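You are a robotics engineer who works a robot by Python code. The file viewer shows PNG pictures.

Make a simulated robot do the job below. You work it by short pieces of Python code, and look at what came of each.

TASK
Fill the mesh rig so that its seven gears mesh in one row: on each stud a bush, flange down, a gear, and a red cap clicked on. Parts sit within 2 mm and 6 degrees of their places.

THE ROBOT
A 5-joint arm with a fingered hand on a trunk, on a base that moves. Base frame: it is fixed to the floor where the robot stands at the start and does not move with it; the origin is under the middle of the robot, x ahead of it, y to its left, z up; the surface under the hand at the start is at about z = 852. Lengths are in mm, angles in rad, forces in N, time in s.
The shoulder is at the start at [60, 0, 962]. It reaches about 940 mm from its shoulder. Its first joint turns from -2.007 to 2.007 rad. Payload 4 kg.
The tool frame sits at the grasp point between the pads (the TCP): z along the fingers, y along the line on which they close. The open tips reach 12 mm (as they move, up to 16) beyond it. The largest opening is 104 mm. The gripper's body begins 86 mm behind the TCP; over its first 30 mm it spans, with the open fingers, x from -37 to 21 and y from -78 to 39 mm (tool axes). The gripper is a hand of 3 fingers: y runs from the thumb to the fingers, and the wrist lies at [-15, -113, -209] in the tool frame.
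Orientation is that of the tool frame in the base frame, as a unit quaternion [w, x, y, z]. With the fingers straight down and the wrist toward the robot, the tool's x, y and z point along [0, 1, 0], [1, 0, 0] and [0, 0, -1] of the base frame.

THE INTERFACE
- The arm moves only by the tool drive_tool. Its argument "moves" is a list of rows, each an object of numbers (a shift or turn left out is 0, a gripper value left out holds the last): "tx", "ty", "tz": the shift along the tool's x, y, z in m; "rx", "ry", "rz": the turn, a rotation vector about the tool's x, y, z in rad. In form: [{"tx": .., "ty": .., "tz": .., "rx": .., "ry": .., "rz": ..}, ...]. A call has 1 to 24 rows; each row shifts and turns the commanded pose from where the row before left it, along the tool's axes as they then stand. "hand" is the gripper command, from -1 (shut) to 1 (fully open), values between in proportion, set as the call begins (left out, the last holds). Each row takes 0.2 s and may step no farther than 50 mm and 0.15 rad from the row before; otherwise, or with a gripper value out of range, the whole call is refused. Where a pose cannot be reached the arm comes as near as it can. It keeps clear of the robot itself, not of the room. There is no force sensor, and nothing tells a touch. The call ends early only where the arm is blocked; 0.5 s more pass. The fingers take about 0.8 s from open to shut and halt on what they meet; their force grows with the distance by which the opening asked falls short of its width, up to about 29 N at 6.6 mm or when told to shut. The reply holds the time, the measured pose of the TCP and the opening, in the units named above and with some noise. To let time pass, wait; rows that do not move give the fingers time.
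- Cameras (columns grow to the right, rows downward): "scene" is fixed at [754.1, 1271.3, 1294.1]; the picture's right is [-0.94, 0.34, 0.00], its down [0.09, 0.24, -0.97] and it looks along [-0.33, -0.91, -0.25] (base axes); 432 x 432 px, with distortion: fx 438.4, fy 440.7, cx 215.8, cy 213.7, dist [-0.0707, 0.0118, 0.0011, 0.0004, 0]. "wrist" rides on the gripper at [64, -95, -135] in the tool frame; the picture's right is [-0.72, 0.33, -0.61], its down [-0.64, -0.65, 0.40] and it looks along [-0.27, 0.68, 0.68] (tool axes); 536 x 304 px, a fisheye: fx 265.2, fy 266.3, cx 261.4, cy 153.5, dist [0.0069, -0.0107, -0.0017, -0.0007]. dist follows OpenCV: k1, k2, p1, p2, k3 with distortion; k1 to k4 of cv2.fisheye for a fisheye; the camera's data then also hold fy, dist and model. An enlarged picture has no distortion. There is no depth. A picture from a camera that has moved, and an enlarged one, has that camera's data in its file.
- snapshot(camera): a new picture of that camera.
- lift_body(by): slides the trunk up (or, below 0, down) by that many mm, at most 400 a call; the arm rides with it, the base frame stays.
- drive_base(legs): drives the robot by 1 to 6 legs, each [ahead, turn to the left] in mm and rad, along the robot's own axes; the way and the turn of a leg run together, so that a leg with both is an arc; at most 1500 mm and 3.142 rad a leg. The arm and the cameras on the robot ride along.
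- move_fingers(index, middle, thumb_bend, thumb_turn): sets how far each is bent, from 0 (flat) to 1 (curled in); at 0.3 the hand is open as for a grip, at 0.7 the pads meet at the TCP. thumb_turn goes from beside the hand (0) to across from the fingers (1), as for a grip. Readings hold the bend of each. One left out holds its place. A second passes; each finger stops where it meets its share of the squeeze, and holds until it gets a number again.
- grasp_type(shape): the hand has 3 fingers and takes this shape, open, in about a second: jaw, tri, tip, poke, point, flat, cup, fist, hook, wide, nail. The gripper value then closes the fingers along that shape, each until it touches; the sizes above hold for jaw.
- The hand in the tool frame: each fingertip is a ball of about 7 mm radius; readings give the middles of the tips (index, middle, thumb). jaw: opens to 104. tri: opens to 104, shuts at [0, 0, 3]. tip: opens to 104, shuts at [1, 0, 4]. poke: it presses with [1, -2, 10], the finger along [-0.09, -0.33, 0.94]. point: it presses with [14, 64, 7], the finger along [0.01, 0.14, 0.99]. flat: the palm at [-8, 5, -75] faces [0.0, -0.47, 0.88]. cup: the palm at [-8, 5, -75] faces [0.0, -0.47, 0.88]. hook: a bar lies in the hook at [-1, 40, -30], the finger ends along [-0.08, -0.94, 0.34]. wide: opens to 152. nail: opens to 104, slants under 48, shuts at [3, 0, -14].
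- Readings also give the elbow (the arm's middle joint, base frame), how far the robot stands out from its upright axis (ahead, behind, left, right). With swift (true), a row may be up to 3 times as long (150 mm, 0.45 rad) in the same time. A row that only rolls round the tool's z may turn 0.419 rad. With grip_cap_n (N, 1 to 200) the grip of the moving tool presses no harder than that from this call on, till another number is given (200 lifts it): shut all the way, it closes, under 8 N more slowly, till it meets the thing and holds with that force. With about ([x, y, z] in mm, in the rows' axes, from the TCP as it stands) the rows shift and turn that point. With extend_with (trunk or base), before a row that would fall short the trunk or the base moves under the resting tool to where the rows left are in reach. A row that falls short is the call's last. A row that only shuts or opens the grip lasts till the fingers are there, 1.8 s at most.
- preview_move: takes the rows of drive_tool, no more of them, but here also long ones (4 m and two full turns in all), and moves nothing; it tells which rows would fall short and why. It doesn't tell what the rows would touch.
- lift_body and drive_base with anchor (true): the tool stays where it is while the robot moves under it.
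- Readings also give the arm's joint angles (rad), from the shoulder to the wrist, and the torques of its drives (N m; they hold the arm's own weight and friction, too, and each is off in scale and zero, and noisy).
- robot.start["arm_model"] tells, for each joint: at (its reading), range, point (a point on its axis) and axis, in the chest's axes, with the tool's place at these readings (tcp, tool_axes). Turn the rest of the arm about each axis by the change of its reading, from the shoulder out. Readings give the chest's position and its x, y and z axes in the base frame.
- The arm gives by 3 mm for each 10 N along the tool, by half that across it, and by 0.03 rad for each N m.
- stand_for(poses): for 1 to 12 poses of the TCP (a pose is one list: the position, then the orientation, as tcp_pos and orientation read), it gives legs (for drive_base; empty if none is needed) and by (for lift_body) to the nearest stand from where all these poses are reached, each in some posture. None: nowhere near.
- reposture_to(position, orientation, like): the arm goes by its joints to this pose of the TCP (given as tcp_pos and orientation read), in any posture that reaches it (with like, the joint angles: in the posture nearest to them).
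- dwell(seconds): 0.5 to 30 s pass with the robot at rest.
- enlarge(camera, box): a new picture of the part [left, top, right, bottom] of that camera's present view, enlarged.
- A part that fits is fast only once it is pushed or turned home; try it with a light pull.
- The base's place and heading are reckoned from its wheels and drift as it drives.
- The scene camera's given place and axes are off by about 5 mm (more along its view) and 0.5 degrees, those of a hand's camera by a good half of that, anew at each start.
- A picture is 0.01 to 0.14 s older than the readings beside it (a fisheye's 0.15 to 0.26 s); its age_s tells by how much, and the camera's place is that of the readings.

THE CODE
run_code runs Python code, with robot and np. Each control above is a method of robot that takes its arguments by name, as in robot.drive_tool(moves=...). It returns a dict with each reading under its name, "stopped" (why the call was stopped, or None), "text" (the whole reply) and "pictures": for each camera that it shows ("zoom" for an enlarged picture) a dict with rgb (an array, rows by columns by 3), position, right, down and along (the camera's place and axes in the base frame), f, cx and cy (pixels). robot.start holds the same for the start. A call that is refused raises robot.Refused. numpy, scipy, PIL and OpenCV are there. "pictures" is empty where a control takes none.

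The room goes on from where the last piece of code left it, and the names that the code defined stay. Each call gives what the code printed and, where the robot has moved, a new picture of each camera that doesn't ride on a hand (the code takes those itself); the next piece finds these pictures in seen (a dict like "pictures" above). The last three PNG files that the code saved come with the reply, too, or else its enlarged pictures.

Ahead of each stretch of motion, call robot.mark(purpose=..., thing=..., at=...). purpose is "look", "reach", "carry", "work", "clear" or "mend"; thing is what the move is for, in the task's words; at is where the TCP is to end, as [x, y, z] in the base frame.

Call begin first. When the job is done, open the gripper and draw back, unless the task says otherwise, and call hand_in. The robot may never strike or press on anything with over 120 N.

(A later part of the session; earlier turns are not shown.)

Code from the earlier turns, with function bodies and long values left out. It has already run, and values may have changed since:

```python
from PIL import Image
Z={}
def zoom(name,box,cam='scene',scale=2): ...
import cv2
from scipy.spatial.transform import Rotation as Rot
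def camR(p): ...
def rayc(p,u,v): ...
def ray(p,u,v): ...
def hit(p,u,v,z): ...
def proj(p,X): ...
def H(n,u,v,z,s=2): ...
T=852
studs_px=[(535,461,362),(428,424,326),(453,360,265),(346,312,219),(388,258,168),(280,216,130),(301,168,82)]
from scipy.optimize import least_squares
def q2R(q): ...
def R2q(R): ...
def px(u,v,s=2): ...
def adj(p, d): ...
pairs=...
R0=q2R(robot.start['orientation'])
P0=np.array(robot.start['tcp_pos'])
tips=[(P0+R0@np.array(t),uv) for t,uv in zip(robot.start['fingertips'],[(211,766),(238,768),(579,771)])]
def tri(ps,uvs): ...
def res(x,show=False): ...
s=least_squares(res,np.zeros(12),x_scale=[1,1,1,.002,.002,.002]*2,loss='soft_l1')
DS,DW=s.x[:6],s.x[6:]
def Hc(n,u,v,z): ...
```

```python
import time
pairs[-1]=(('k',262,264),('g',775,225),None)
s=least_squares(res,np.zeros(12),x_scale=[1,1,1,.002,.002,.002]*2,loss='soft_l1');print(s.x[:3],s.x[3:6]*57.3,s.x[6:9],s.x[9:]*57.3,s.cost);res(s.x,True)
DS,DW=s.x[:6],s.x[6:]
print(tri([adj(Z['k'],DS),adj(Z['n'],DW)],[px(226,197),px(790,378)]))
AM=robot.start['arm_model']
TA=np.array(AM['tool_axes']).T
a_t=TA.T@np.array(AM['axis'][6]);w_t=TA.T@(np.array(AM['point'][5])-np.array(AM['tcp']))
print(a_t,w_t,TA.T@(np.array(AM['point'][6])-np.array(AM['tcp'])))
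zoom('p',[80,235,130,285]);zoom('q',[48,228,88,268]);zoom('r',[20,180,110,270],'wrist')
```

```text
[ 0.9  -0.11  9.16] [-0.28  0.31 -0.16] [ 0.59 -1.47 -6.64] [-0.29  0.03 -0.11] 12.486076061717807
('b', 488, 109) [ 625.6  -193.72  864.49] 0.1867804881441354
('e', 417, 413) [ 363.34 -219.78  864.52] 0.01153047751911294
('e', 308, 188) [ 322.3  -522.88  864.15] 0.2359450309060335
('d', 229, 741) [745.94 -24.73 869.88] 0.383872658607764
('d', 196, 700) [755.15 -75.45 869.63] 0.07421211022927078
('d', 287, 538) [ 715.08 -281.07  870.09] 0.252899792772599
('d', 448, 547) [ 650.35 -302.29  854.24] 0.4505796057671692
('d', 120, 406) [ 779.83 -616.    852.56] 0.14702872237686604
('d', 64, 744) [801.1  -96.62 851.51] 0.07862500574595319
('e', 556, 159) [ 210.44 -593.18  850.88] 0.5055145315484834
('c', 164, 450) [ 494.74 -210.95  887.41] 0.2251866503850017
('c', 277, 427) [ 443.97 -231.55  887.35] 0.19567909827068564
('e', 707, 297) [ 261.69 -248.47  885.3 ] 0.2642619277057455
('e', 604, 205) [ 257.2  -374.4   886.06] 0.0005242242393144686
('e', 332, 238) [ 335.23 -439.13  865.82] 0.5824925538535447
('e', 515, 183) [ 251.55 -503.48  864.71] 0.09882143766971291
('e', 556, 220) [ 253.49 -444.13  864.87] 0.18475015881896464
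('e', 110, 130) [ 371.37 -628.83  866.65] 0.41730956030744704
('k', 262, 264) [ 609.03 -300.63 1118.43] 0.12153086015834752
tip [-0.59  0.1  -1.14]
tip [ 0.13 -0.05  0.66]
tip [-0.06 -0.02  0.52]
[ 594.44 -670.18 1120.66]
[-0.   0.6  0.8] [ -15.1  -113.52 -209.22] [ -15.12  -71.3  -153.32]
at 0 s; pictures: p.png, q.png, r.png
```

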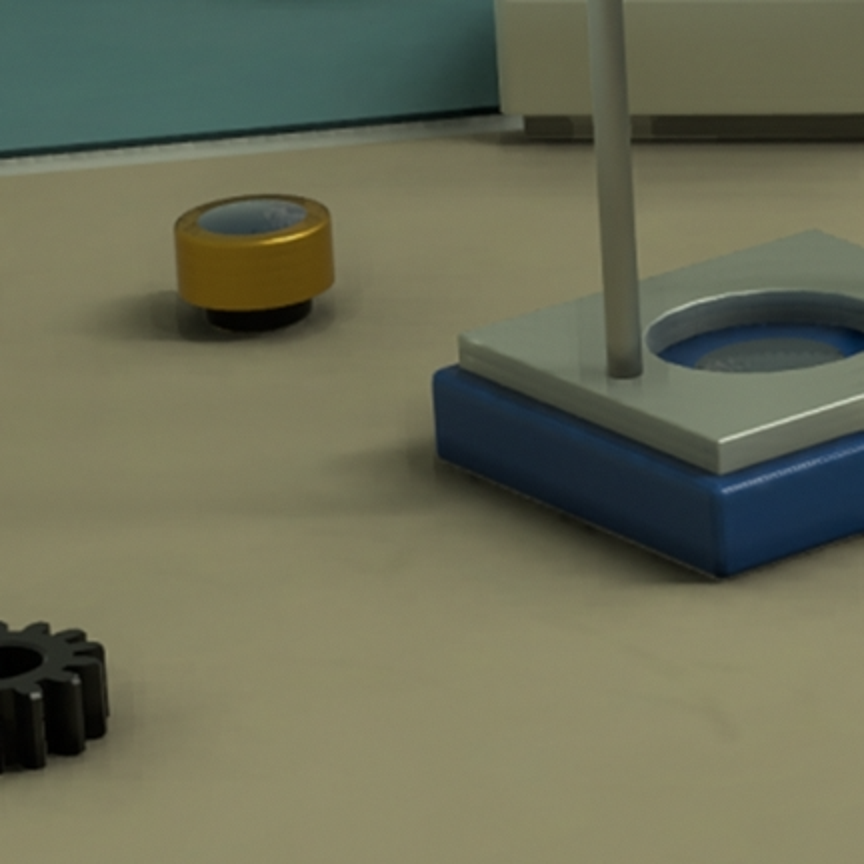

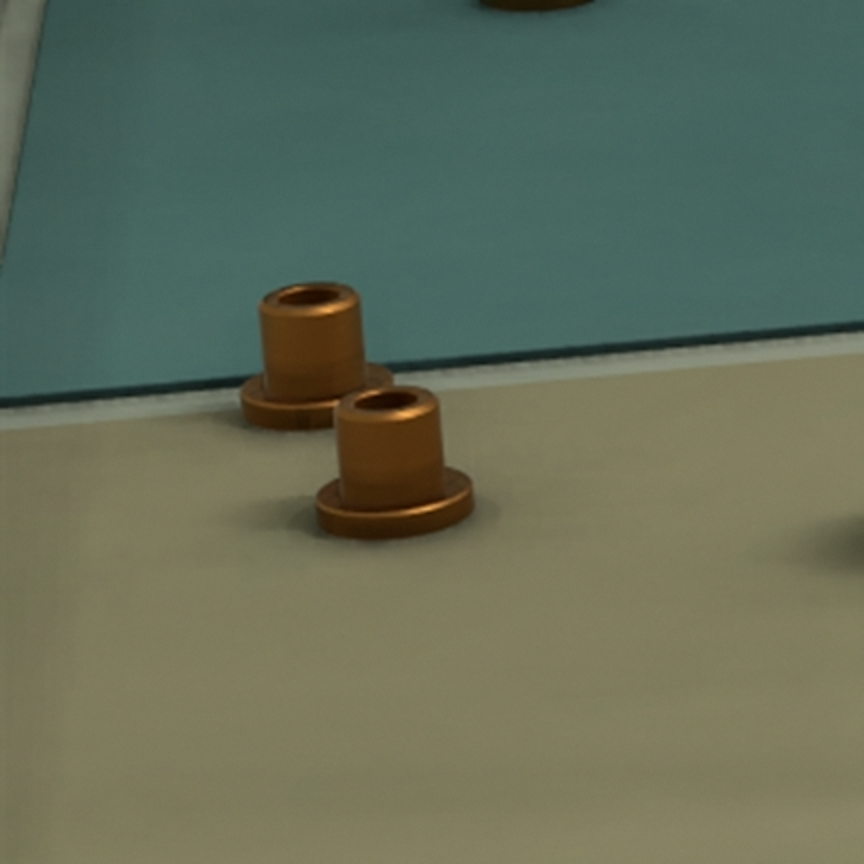

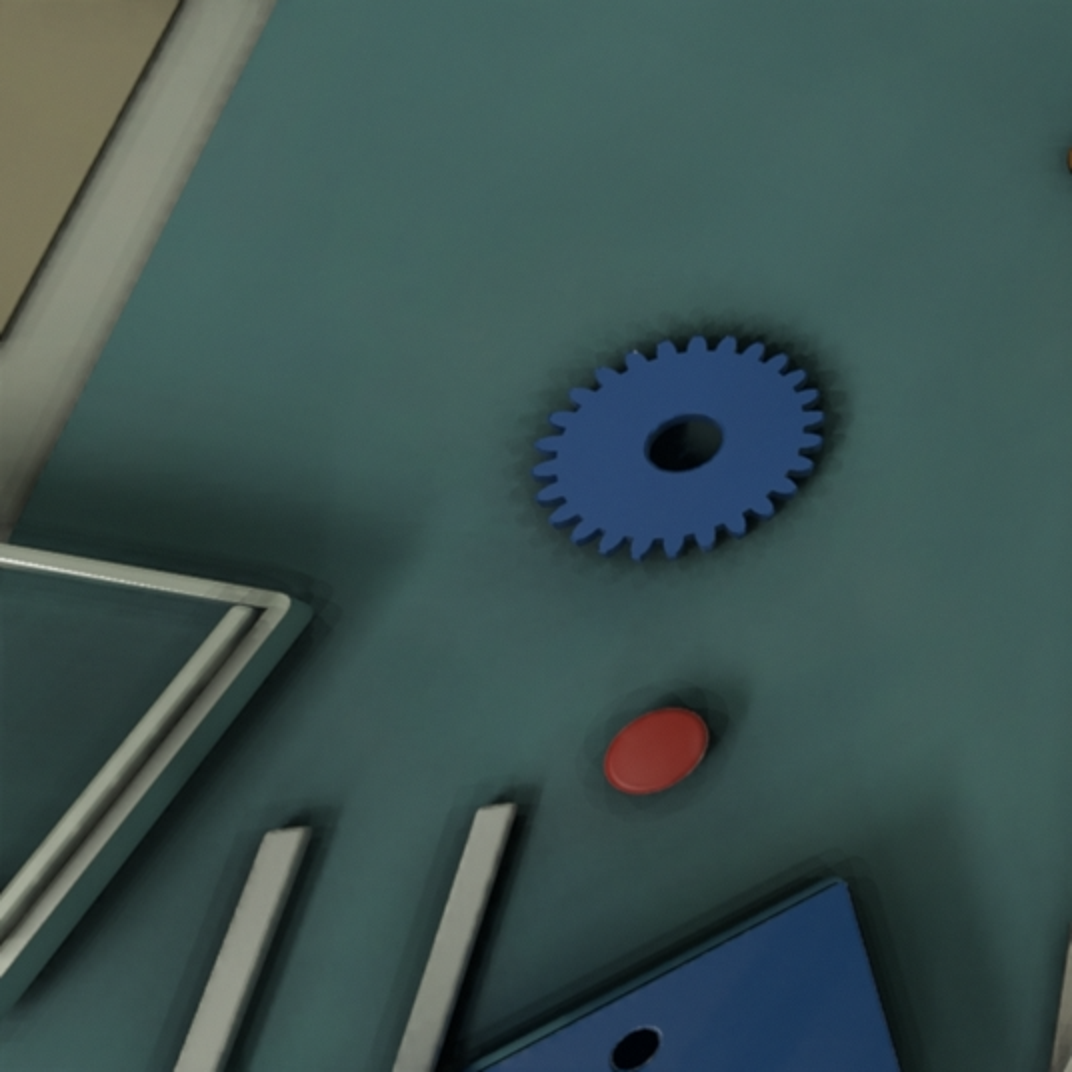

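```python
def isS(p): return p['position'][1]>1000
def cal(p): return adj(p,DS if isS(p) else DW)
def topview(p,c,z,half=40,ppm=8,R=None):
    n=int(2*half*ppm);g=(np.arange(n)+.5)/ppm-half
    # picture: up = +x, left = +y
    X=np.stack([c[0]-g[:,None]+0*g[None,:],c[1]-g[None,:]+0*g[:,None],np.full((n,n),z,float)],-1).reshape(-1,3)
    uv=proj(p,X).astype(np.float32).reshape(n,n,2)
    return cv2.remap(p['rgb'],uv[...,0],uv[...,1],cv2.INTER_CUBIC)
LAST={}
def base_pic(cam):
    LAST[cam]=robot.snapshot(camera=cam)['pictures'][cam]; return LAST[cam]
def zoom_at(cam,X,size=None,mm=None):
    p=cal(LAST[cam]);u,v=proj(p,X)[0];h,w=p['rgb'].shape[:2]
    if size is None: size=72 if cam=='scene' else 90
    l=int(round(np.clip(u-size/2,0,w-size)));t=int(round(np.clip(v-size/2,0,h-size)))
    return robot.enlarge(camera=cam,box=[l,t,l+size,t+size])['pictures']['zoom']
base_pic('wrist');base_pic('scene')
ims=[]
for nm,c in [('blue',(625.6,-193.7)),('gold',(363.3,-219.8)),('white',(322.3,-522.9))]:
    p=cal(zoom_at('wrist',[*c,864]));ims.append(topview(p,c,864.3,35,8))
for nm,c in [('black',(720,186)),('green',(724,-852)),('grey',(740,-700))]:
    p=cal(zoom_at('scene',[*c,864]));ims.append(topview(p,c,864.3,35,8))
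Image.fromarray(np.vstack([np.hstack(ims[:3]),np.hstack(ims[3:])])).save('t.png')
def scale(n,X): p=cal(Z[n]);return ((np.array(X)-p['position'])@camR(p))[2]/p['f']/2
k=scale('q',[746,-25,860]);print('bush',k*104,k*157,k*110/np.cos(.32))
k=scale('i',[305,391,860]);print('cap',k*89,k*59/np.cos(.42))
k=scale('f',[412,290,880]);print('stud',k*33)
```

```text
bush 14.466584074158314 21.8389778811813 16.119494071061293
cap 17.878098035432025 12.979866836297022
stud 7.703840969591778
at 0 s; pictures: t.png
```

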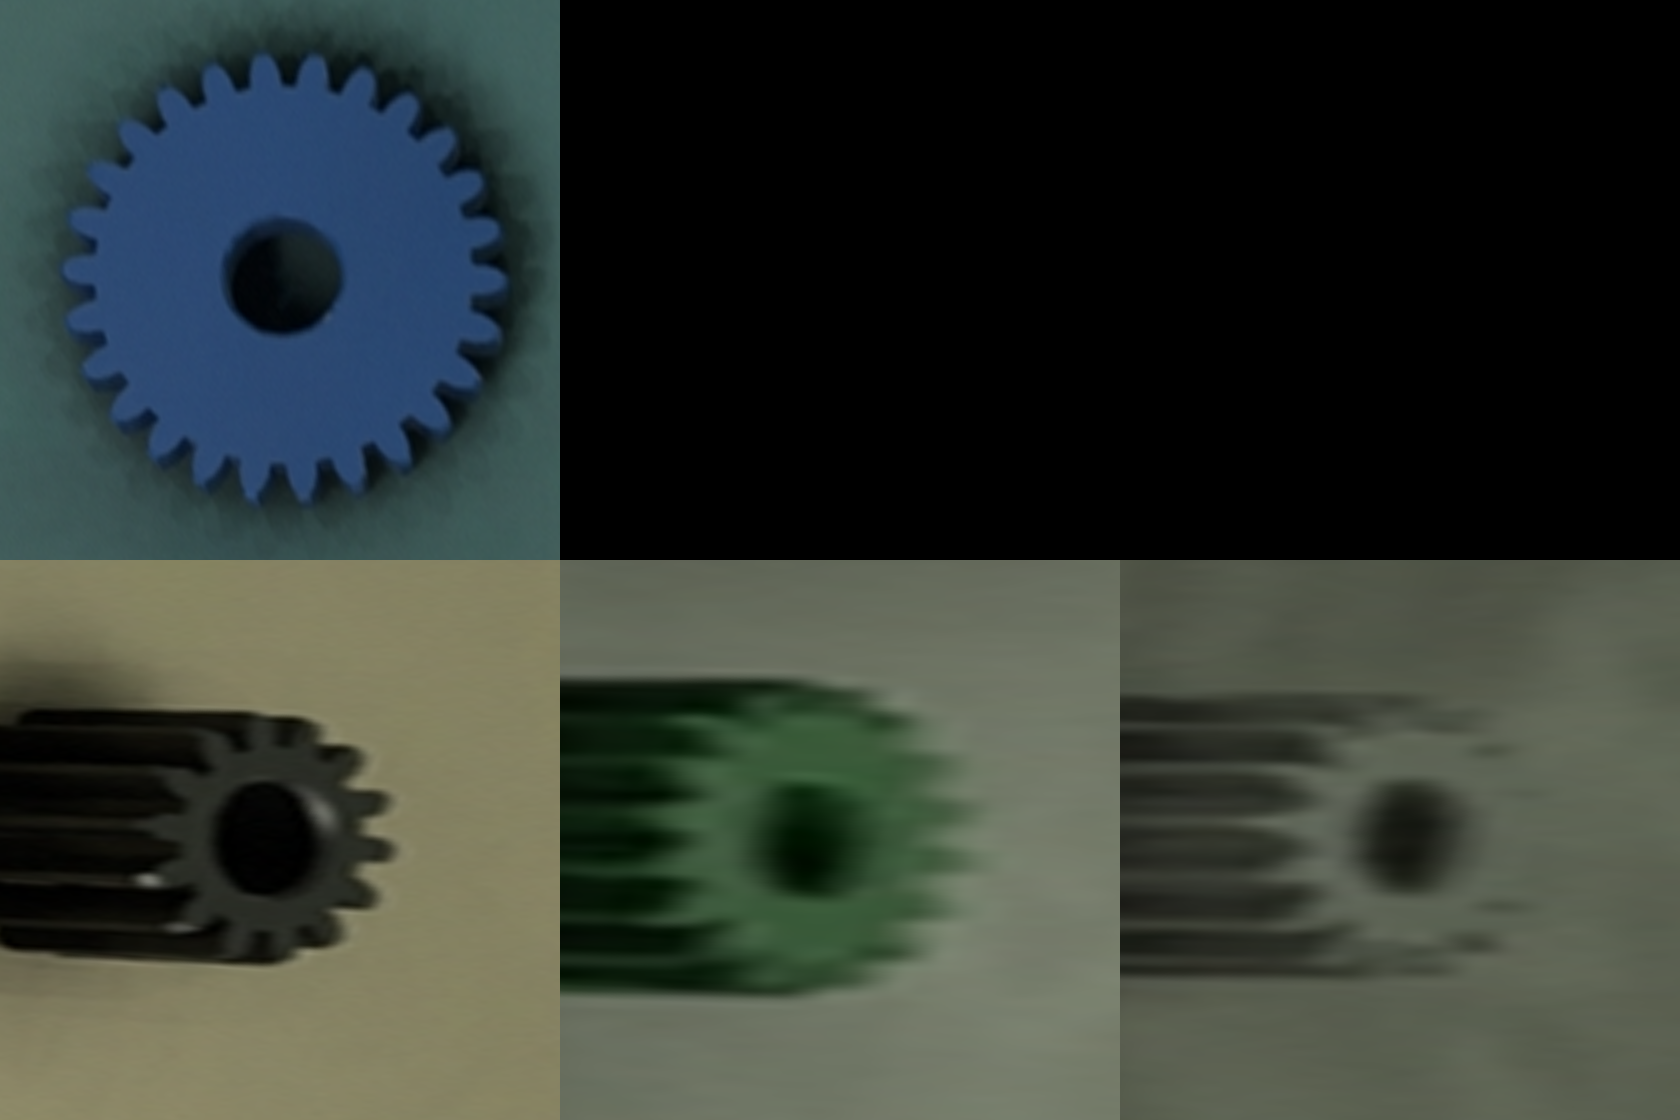

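```python
ims=[]
for nm,c in [('gold',(363.3,-219.8)),('white',(322.3,-522.9))]:
    ims.append(topview(cal(Z['g']),c,864.3,35,8))
    print(proj(cal(LAST['wrist']),[*c,864]))
Image.fromarray(np.hstack(ims)).save('t.png')
prev=None;ST0=[]
for u,v,vt in studs_px:
    p=cal(Z['f']);b=hit(p,*px(u,v),868.5);ST0.append(b)
    print(b,None if prev is None else np.linalg.norm(b-prev));prev=b
print([Hc('f',*a,T) for a in [(317,628),(799,568),(46,193)]],[Hc('f',*a,868.5) for a in [(317,570),(799,509),(46,146),(437,111)]])
try:
    r=robot.enlarge(camera='wrist',box=[40,300,130,390]);print(r['pictures']['zoom']['f'],r['pictures']['zoom']['cx'],r['pictures']['zoom']['cy'])
except Exception as e: print(e)
```

```text
[[ 94.6  376.48]]
[[249.22 369.82]]
[408.13 288.16 868.5 ] None
[424.6  257.73 868.5 ] 34.6065078009289
[405.61 219.51 868.5 ] 42.674653757079646
[420.65 178.27 868.5 ] 43.893989300738916
[398.33 143.31 868.5 ] 41.47635131651866
[415.74 101.85 868.5 ] 44.96447318951863
[398.91  65.15 868.5 ] 40.37349322167334
[array([473.09, 326.05, 852.  ]), array([358.77, 331.5 , 852.  ]), array([459.85,  15.51, 852.  ])] [array([474.57, 331.62, 868.5 ]), array([360.69, 335.52, 868.5 ]), array([461.16,  22.77, 868.5 ]), array([347.3 ,  29.21, 868.5 ])]
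390 is not a number from 0 to 304
at 0 s; pictures: t.png
```

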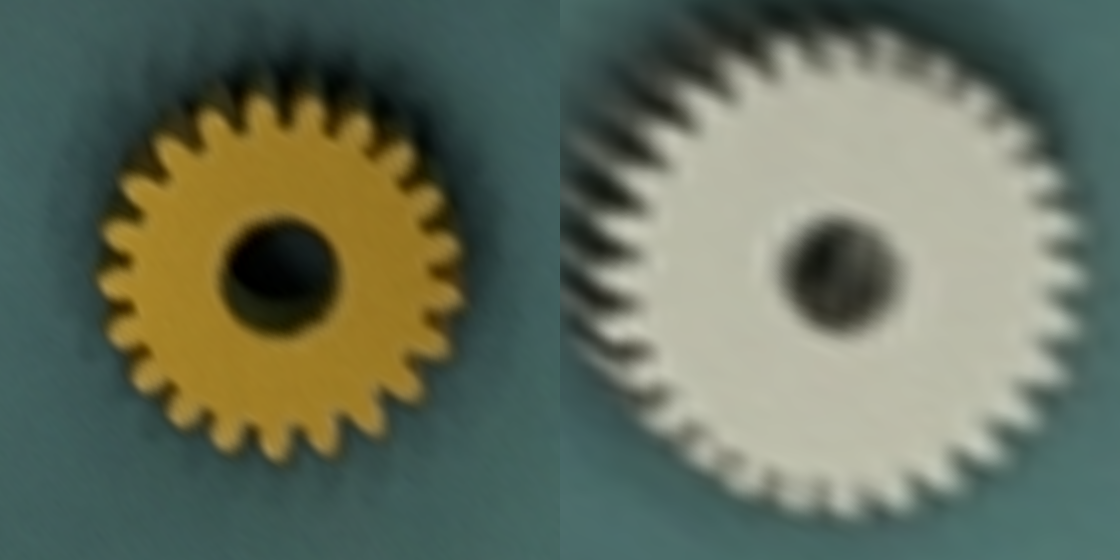

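```python
print('rods',Hc('b',601,327,872),Hc('b',727,287,872))
for (u,v),(ut,vt) in [((601,327),(640,455)),((727,287),(784,423))]:
    b=Hc('b',u,v,872);p=cal(Z['d']);d=ray(p,*px(ut,vt));o=p['position'];t=np.dot(b[:2]-o[:2],d[:2])/np.dot(d[:2],d[:2]);print(o+t*d)
print('wall',[Hc('g',*a,T) for a in [(200,28),(420,62),(700,118),(915,158)]],[Hc('d',*a,T) for a in [(25,770),(75,520),(112,370),(143,202)]])
print('lens',Hc('b',436,296,T),Hc('e',195,625,T),'tray',[Hc('g',*a,T+33) for a in [(220,308),(400,337),(278,484),(50,470)]])
def Rz(a): return Rot.from_rotvec([0,0,a]).as_matrix()
RD=np.array([[0,1,0],[1,0,0],[0,0,-1.]]).T   # fingers down, wrist toward robot
def att(alpha=0,phi=0,flip=False):
    # alpha>0: wrist comes more over the TCP; phi: lean about closing line
    Rb=RD@Rot.from_rotvec([0,phi,0]).as_matrix()@Rot.from_rotvec([alpha,0,0]).as_matrix()
    return Rb
class St: pass
S=St();S.r=robot.start
def shoulder(r=None):
    r=r or S.r; A=np.array(r['chest axes']).T; h=r['robot x, y, heading'][2]
    return np.array(r['chest position'])+60*np.array([np.cos(h),np.sin(h),0]),h
def solveR(P,Rb=RD,sh=None,flip=False):
    sh=shoulder()[0] if sh is None else sh
    w=Rb@w_t;a=Rb@a_t;d=np.array(P[:2])-sh[:2];D=np.linalg.norm(d);az=np.arctan2(d[1],d[0])
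    c=w[0]*a[1]-w[1]*a[0];an=np.hypot(a[0],a[1]);aa=np.arctan2(a[1],a[0])
    e=np.arcsin(np.clip(-c/(D*an),-1,1))
    return Rz(az+(np.pi-e if flip else e)-aa)@Rb
L1=np.linalg.norm(np.array(AM['point'][3])-AM['point'][1]);L2=np.linalg.norm(np.array(AM['point'][5])-AM['point'][3])
def elbow(P,R,sh=None):
    sh=shoulder()[0] if sh is None else sh
    W=np.array(P)+R@w_t;d=W-sh;D=np.linalg.norm(d)
    if D>L1+L2: return W,None
    h=np.hypot(d[0],d[1]);el=np.arctan2(d[2],h)+np.arccos(np.clip((L1**2+D*D-L2**2)/(2*L1*D),-1,1))
    return W,sh+L1*np.array([np.cos(el)*d[0]/h,np.cos(el)*d[1]/h,np.sin(el)])
print(L1,L2,'att check',att(.3)@w_t, Rot.from_matrix(solveR(P0)@R0.T).as_rotvec(),elbow(P0,R0))
```

```text
rods [618.61 118.18 872.  ] [569.52  91.38 872.  ]
[617.88 118.27 996.1 ]
[568.62  91.52 995.89]
wall [array([810.62,  10.31, 852.  ]), array([814.8 , -92.34, 852.  ]), array([ 807.09, -308.23,  852.  ]), array([ 801.46, -611.55,  852.  ])] [array([813.57, -70.1 , 852.  ]), array([ 799.08, -407.62,  852.  ]), array([ 783.18, -699.37,  852.  ]), array([  763.71, -1170.96,   852.  ])]
lens [666.8    8.77 852.  ] [463.93 -76.32 852.  ] tray [array([615.19, -67.  , 885.  ]), array([ 592.19, -140.43,  885.  ]), array([ 520.95, -113.83,  885.  ]), array([544.65, -43.2 , 885.  ])]
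341.38257131845495 356.56173378532924 att check [-46.62 -15.1  233.42] [-0.01  0.01  0.01] (array([ 485.21, -280.67, 1411.75]), array([ 224.6 , -107.8 , 1240.46]))
at 0 s; pictures: none, as the robot has not moved
```

```python
from scipy.interpolate import CubicSpline, PchipInterpolator
from scipy.spatial.transform import Slerp
TH=-0.046  # table yaw
def dseg(X,a,b):
    a=np.array(a,float);b=np.array(b,float);t=np.clip((X-a)@(b-a)/((b-a)@(b-a)),0,1);return np.linalg.norm(X-a-t[:,None]*(b-a),axis=1)
def dbox(X,c,h,R):
    q=np.abs((X-np.array(c))@R)-np.array(h);return np.linalg.norm(np.maximum(q,0),axis=1)+np.minimum(q.max(1),0)
CARD=dict(b0=np.array([458,-296,854.]),b1=np.array([439.5,-721,854.]),t0=np.array([609,-301,1119.]))
def cardbox():
    e1=CARD['b1']-CARD['b0'];l1=np.linalg.norm(e1);e1=e1/l1;e2=CARD['t0']-CARD['b0'];e2=e2-e1*(e2@e1);l2=np.linalg.norm(e2);e2/=l2
    return CARD['b0']+e1*l1/2+e2*l2/2,[l1/2,l2/2,2],np.array([e1,e2,np.cross(e1,e2)]).T
WALL=[np.array([817,-70.]),np.array([-np.cos(TH),-np.sin(TH)])]
OBS={'wall':lambda X:(X[:,:2]-WALL[0])@WALL[1],
'card':lambda X:dbox(X,*cardbox()),
'cardleg':lambda X:np.minimum(dseg(X,(640,-385,854),(592,-385,1070)),dseg(X,(627,-640,854),(580,-640,1070)))-2,
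'rods':lambda X:np.minimum(dseg(X,(618,118,860),(618,118,994)),dseg(X,(569,91.5,860),(569,91.5,994)))-4,
'jig':lambda X:dbox(X,(594,105,862),(40,34,10),Rz(.5)),
'tray':lambda X:dbox(X,(568,-91,869),(40,40,17),Rz(-.31)),
'bluebox':lambda X:dbox(X,(469,-221,870),(40,40,18),Rz(.38)),
'lensY':lambda X:dseg(X,(667,9,852),(667,9,862))-14,
'lensK':lambda X:dseg(X,(464,-76,852),(464,-76,876))-15,
'tubes':lambda X:dseg(X,(262,-248,878),(257,-374,878))-9,
'bin':lambda X:dbox(X,(300,-775,880),(45,45,28),Rz(-.3)),
'scrap':lambda X:dbox(X,(350,-935,868),(55,65,16),Rz(.6)),
}
def chain(pts):
    out=[]
    for (a,ra),(b,rb) in zip(pts[:-1],pts[1:]):
        a=np.array(a,float);b=np.array(b,float);n=max(2,int(np.linalg.norm(b-a)/6))
        for t in np.linspace(0,1,n): out.append([*(a+t*(b-a)),ra+t*(rb-ra)])
    return out
def hand_spheres(w):
    y=w/2+7;k=w/104
    s=[]
    for xt,xb in((6,8),(-11,-16)):
        s+=chain([((xt,y,3),8),((xt,y+7-6*k,-13),10),((xt+(xb-xt)/2,y+22-22*k,-36),11),((xb,40,-85),12)])
    s+=chain([((0,-y,3),8),((0,-y+9*k-3*(1-k),-20),10),((0,-27-11*k,-55),13),((-3,-20,-95),19)])
    for x in(-18,2): s+=chain([((x,30,-92),17),((x,-55,-132),23)])
    s+=chain([((-15,-68,-149),35),((-15,-92,-181),40),((-15,-113,-209),31)])
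    s+=chain([((66,-100,-141),19),((69,-110,-151),19)])
    return np.array(s)
def clearance(P,R,w=40,sh=None,names=None):
    s=hand_spheres(w);X=np.array(P)+s[:,:3]@R.T;r=s[:,3]
    W,E=elbow(P,R,sh)
    if E is None: return {'reach':-1}
    s0=shoulder()[0] if sh is None else sh
    f=np.array(chain([((W),30),(W+(E-W)*.3,33),(E,45),(s0,50)]));X=np.vstack([X,f[:,:3]]);r=np.r_[r,f[:,3]]
    return {k:float(np.min(fn(X)-r)) for k,fn in OBS.items() if names is None or k in names}
def meas(r=None):
    r=r or S.r;return np.array(r['tcp_pos'],float),q2R(r['orientation'])
S.P,S.R=meas();S.R=solveR(S.P);S.Rb=RD;S.w=104
def plan(wps,vmax=44,v0=0,v1=0,acc=14,att1=None,blend=60,vend=None,flip=False):
    # polyline through waypoints with rounded corners, trapezoid speed; attitude blended along the way
    pts=[S.P]+[np.array(w,float) for w in wps];d=[pts[0]]
    for i in range(1,len(pts)-1):
        a,b,c=pts[i-1:i+2];la=np.linalg.norm(a-b);lc=np.linalg.norm(c-b)
        bl=blend[i-1] if hasattr(blend,'__len__') else blend
        p=b+(a-b)/la*min(bl,la*(.5 if i>1 else .9));q=b+(c-b)/lc*min(bl,lc*(.5 if i<len(pts)-2 else .9))
        d+=[(1-t)**2*p+2*t*(1-t)*b+t*t*q for t in np.linspace(0,1,12)]
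    d.append(pts[-1]);d=np.array(d);s=np.r_[0,np.cumsum(np.linalg.norm(np.diff(d,axis=0),axis=1)+1e-9)];L=s[-1]
    sh=shoulder()[0];Rb1=S.Rb if att1 is None else att1
    sl=Slerp([0,1],Rot.from_matrix([S.Rb,Rb1]))
    ss=np.linspace(0,L,400);PP=np.array([np.interp(ss,s,d[:,k]) for k in range(3)]).T
    u=ss/L;u=u*u*(3-2*u);RB=sl(u).as_matrix();RR=Rot.from_matrix([solveR(p,rb,sh,flip) for p,rb in zip(PP,RB)])
    dth=(RR[1:]*RR[:-1].inv()).magnitude()/(L/399);dth=np.r_[dth,dth[-1]]
    v=np.minimum.reduce([np.full(400,float(vmax)),0.135/np.maximum(dth,1e-9),np.sqrt(2*acc*ss+max(v0,acc/4)**2),np.sqrt(2*acc*(L-ss)+max(v1,acc/4)**2)])
    t=np.r_[0,np.cumsum(np.diff(ss)*2/(v[1:]+v[:-1]))];n=max(1,int(np.ceil(t[-1])))
    out=[]
    for tt in np.linspace(0,t[-1],n+1)[1:]:
        x=np.interp(tt,t,ss);p=np.array([np.interp(x,s,d[:,k]) for k in range(3)]);uu=min(1,x/L);rb=sl(uu*uu*(3-2*uu)).as_matrix()
        out.append((p,solveR(p,rb,sh,flip),rb))
    return out
def rows_of(path):
    P,R=S.P,S.R;rows=[]
    for p,r,*_ in path:
        t=R.T@(p-P)/1000;a=Rot.from_matrix(R.T@r).as_rotvec()
        rows.append(dict(zip(('tx','ty','tz','rx','ry','rz'),[round(float(x),6) for x in(*t,*a)])));P,R=p,r
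    return rows
def check(path,w=None):
    m={}
    for p,r,*_ in path:
        for k,v in clearance(p,r,S.w if w is None else w).items(): m[k]=min(m.get(k,1e9),v)
    return {k:round(v) for k,v in m.items() if v<40}
LOG=[]
def report(r):
    S.r=r;P,R=meas(r);LOG.append((S.P.copy(),S.R.copy(),r))
    print('t',r['time_s'],'tcp',P,'err',P-S.P,'rot',Rot.from_matrix(R@S.R.T).as_rotvec()*57.3,'w',r['width'],'stop',r['stopped'])
def run(path,w=None,**kw):
    if w is not None: kw['hand']=float(np.clip(w/52-1,-1,1));S.w=w
    for i in range(0,len(path),24):
        ch=path[i:i+24];r=robot.drive_tool(moves=rows_of(ch),**kw);S.P,S.R,S.Rb=ch[-1];report(r)
        kw.pop('hand',None)
        if r['stopped']: print(r['text']);break
    return r
B1=np.array([746,-24.7]);B2=np.array([755.2,-75.5]);B3=np.array([715,-281.])
path=plan([(690,-170,1175),(742,-27,1040),(742,-25,930)])
print(len(path),check(path,40),check(path[:5],104))
print(robot.preview_move(moves=rows_of(path))['text'])
```

```text
14 {'wall': 25} {}
every row is in reach
fingertips at the last pose, as now bent (base frame): [[804.0, -23.0, 930.0], [804.0, -40.0, 929.0], [687.0, -21.0, 930.0]]
at 0 s; pictures: scene
```

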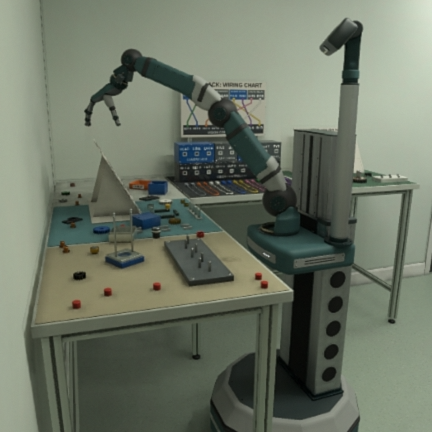

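```python
robot.mark(purpose='reach',thing='bush',at=[746,-25,866])
path=plan([(670,-235,1175),(725,-165,1110)])
print(len(path),check(path,70))
r=run(path,w=38);print(r['text'])
SH={}
def shot(name,box=None,cam='wrist',save=True,scale=2):
    if box is None: r=robot.snapshot(camera=cam);p=r['pictures'][cam];LAST[cam]=p
    else: r=robot.enlarge(camera=cam,box=[int(b) for b in box]);p=r['pictures']['zoom']
    p['rd']=S.r;p['cmd']=(S.P.copy(),S.R.copy());Z[name]=p
    if save:
        im=Image.fromarray(p['rgb']);im.resize((im.width*scale,im.height*scale),Image.BICUBIC).save(name+'.png')
    return p
shot('w1');shot('w1a',[0,100,200,300]);shot('w1b',[230,160,400,304])
print(Z['w1']['position'],Z['w1a']['position'])
```

```text
9 {'wall': 27}
t 2.2 tcp [ 726.7 -165.5 1112.9] err [ 1.7 -0.5  2.9] rot [ 0.3  -0.2  -0.41] w 36.3 stop None
time_s: 2.2
tcp_pos: [726.7, -165.5, 1112.9]
orientation: [-0.001, 0.797, 0.604, 0.003]
width: 36.3
shape: jaw
bend: [0.56, 0.55, 0.56, 1.0]
fingertips: [[7.1, 25.2, 3.9], [-10.6, 26.1, 4.5], [-0.2, -27.6, 3.3]]
joint angles: [0.267, 0.648, 0.0, 0.71, 0.0, 1.136, 0.009]
joint torques: [0.49, -19.45, 0.03, -5.5, 0.12, -0.67, 0.15]
elbow: [285.7, -63.7, 1210.9]
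joints allow a turn about the tool's z of: [0.0, 0.0]
trunk travel left (down, up): [-475.0, 515.0]
robot x, y, heading: [-2.6, 0.9, 0.001]
stands out: [787.0, 286.0, 326.0, 326.0]
chest position: [1.1, 0.7, 961.1]
chest axes: [[1.0, 0.0, 0.0], [0.0, 1.0, -0.0001], [0.0, 0.0001, 1.0]]
[ 651.9  -80.8 1247.3] [ 651.9  -80.8 1247.3]
at 2 s; pictures: scene, w1.png, w1a.png, w1b.png
```

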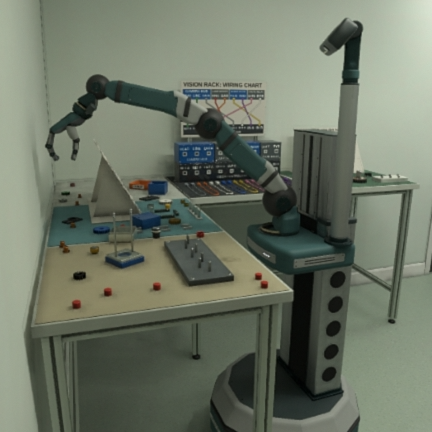

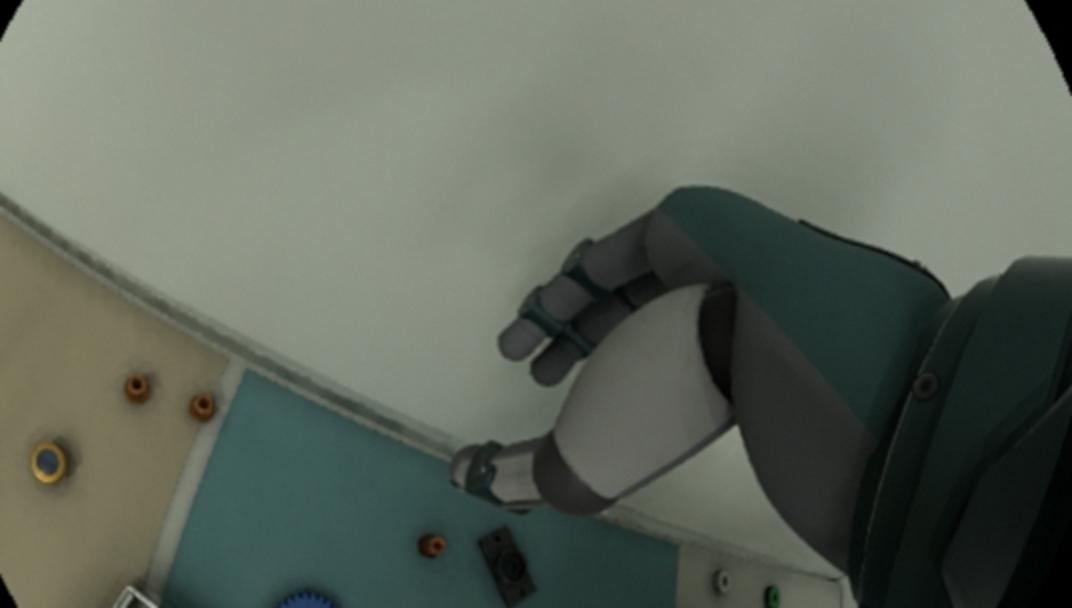

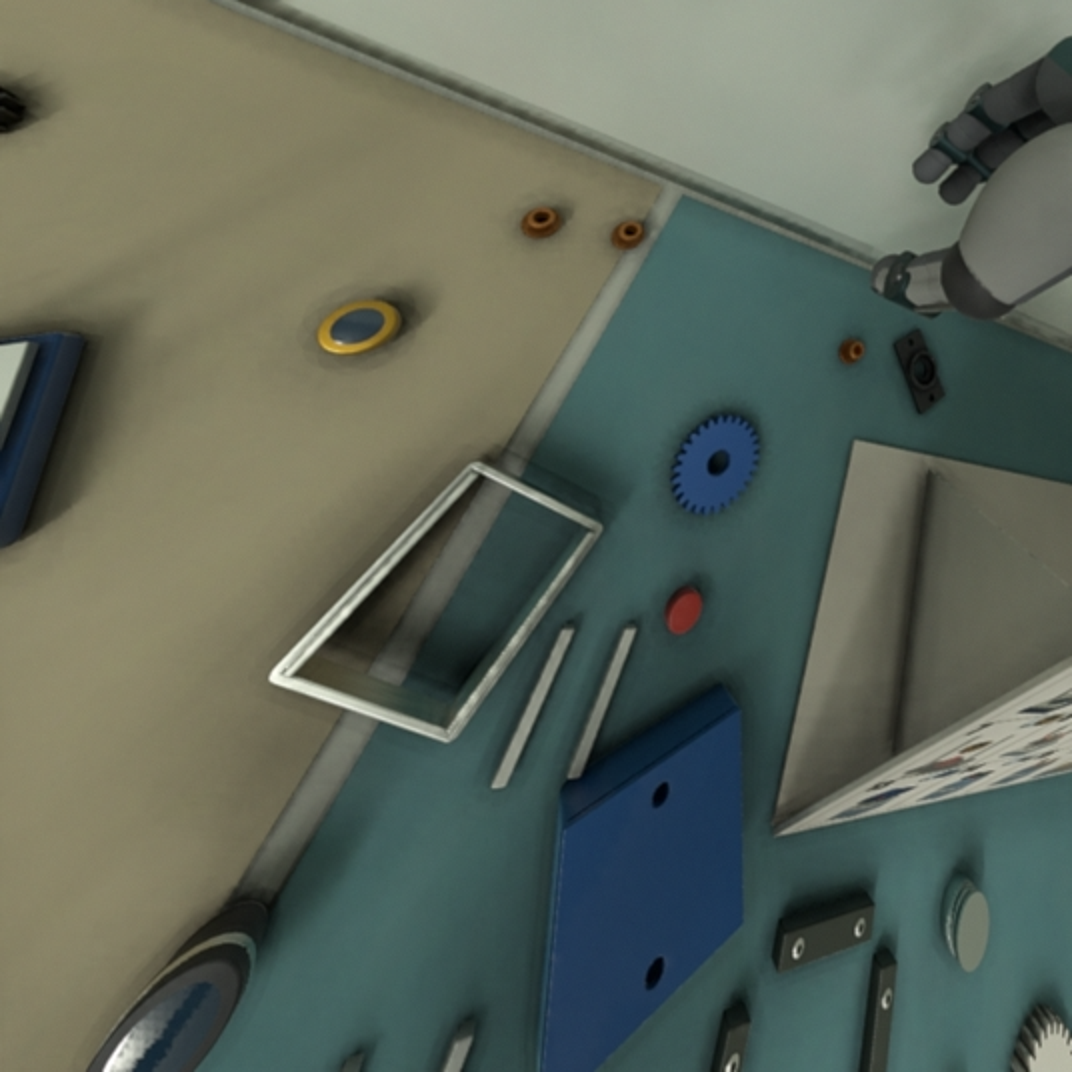

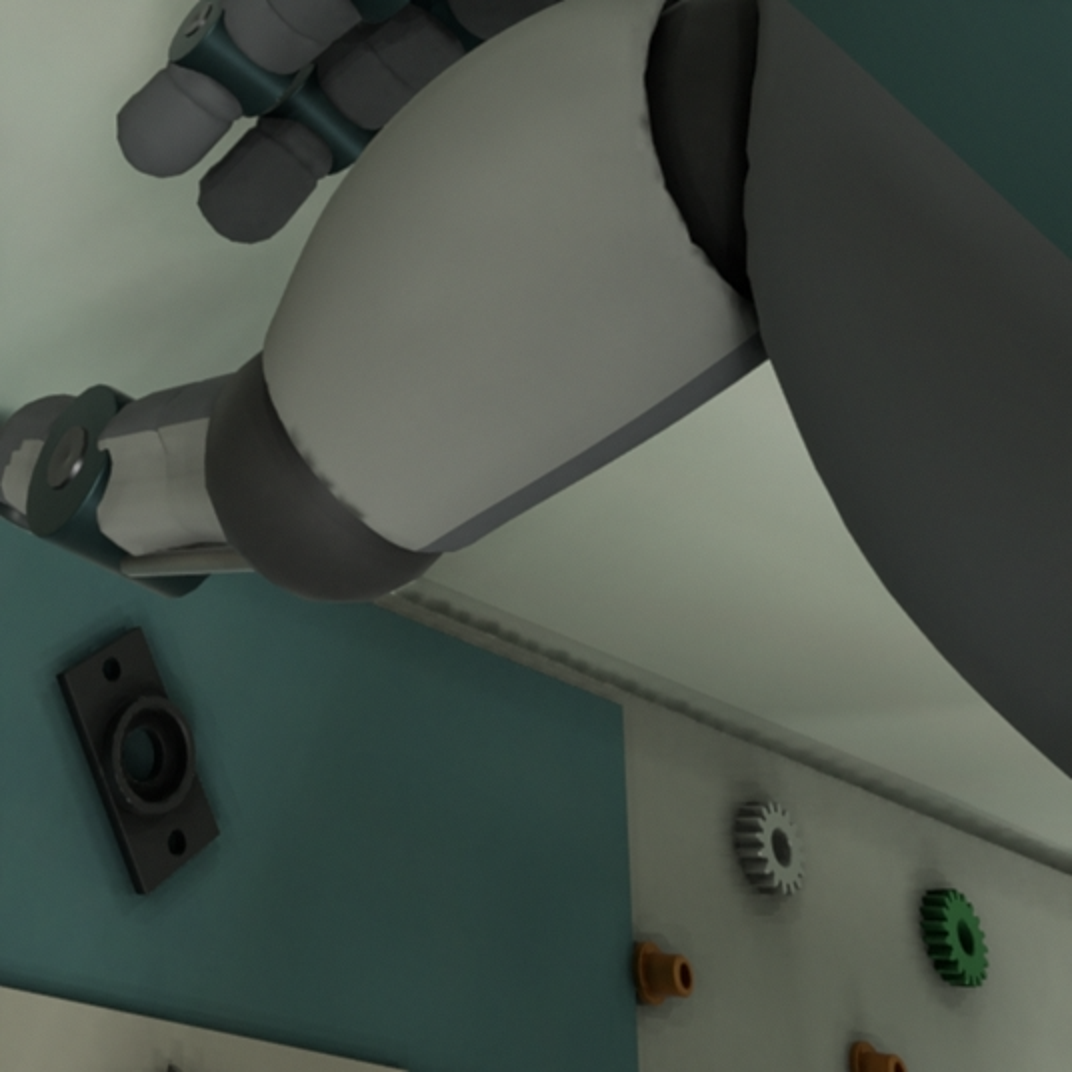

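```python
shot('w1c',[200,100,536,304]);shot('w1d',[330,284,460,304]);shot('w1e',[40,150,130,240])
for n in('w1c','w1d','w1e'):print(Z[n]['f'],Z[n]['cx'],Z[n]['cy'])
```

```text
215.4 73.9 73.9
662.4 -191.1 -187.4
850.7 994.8 81.6
at 2 s; pictures: w1c.png, w1d.png, w1e.png
```

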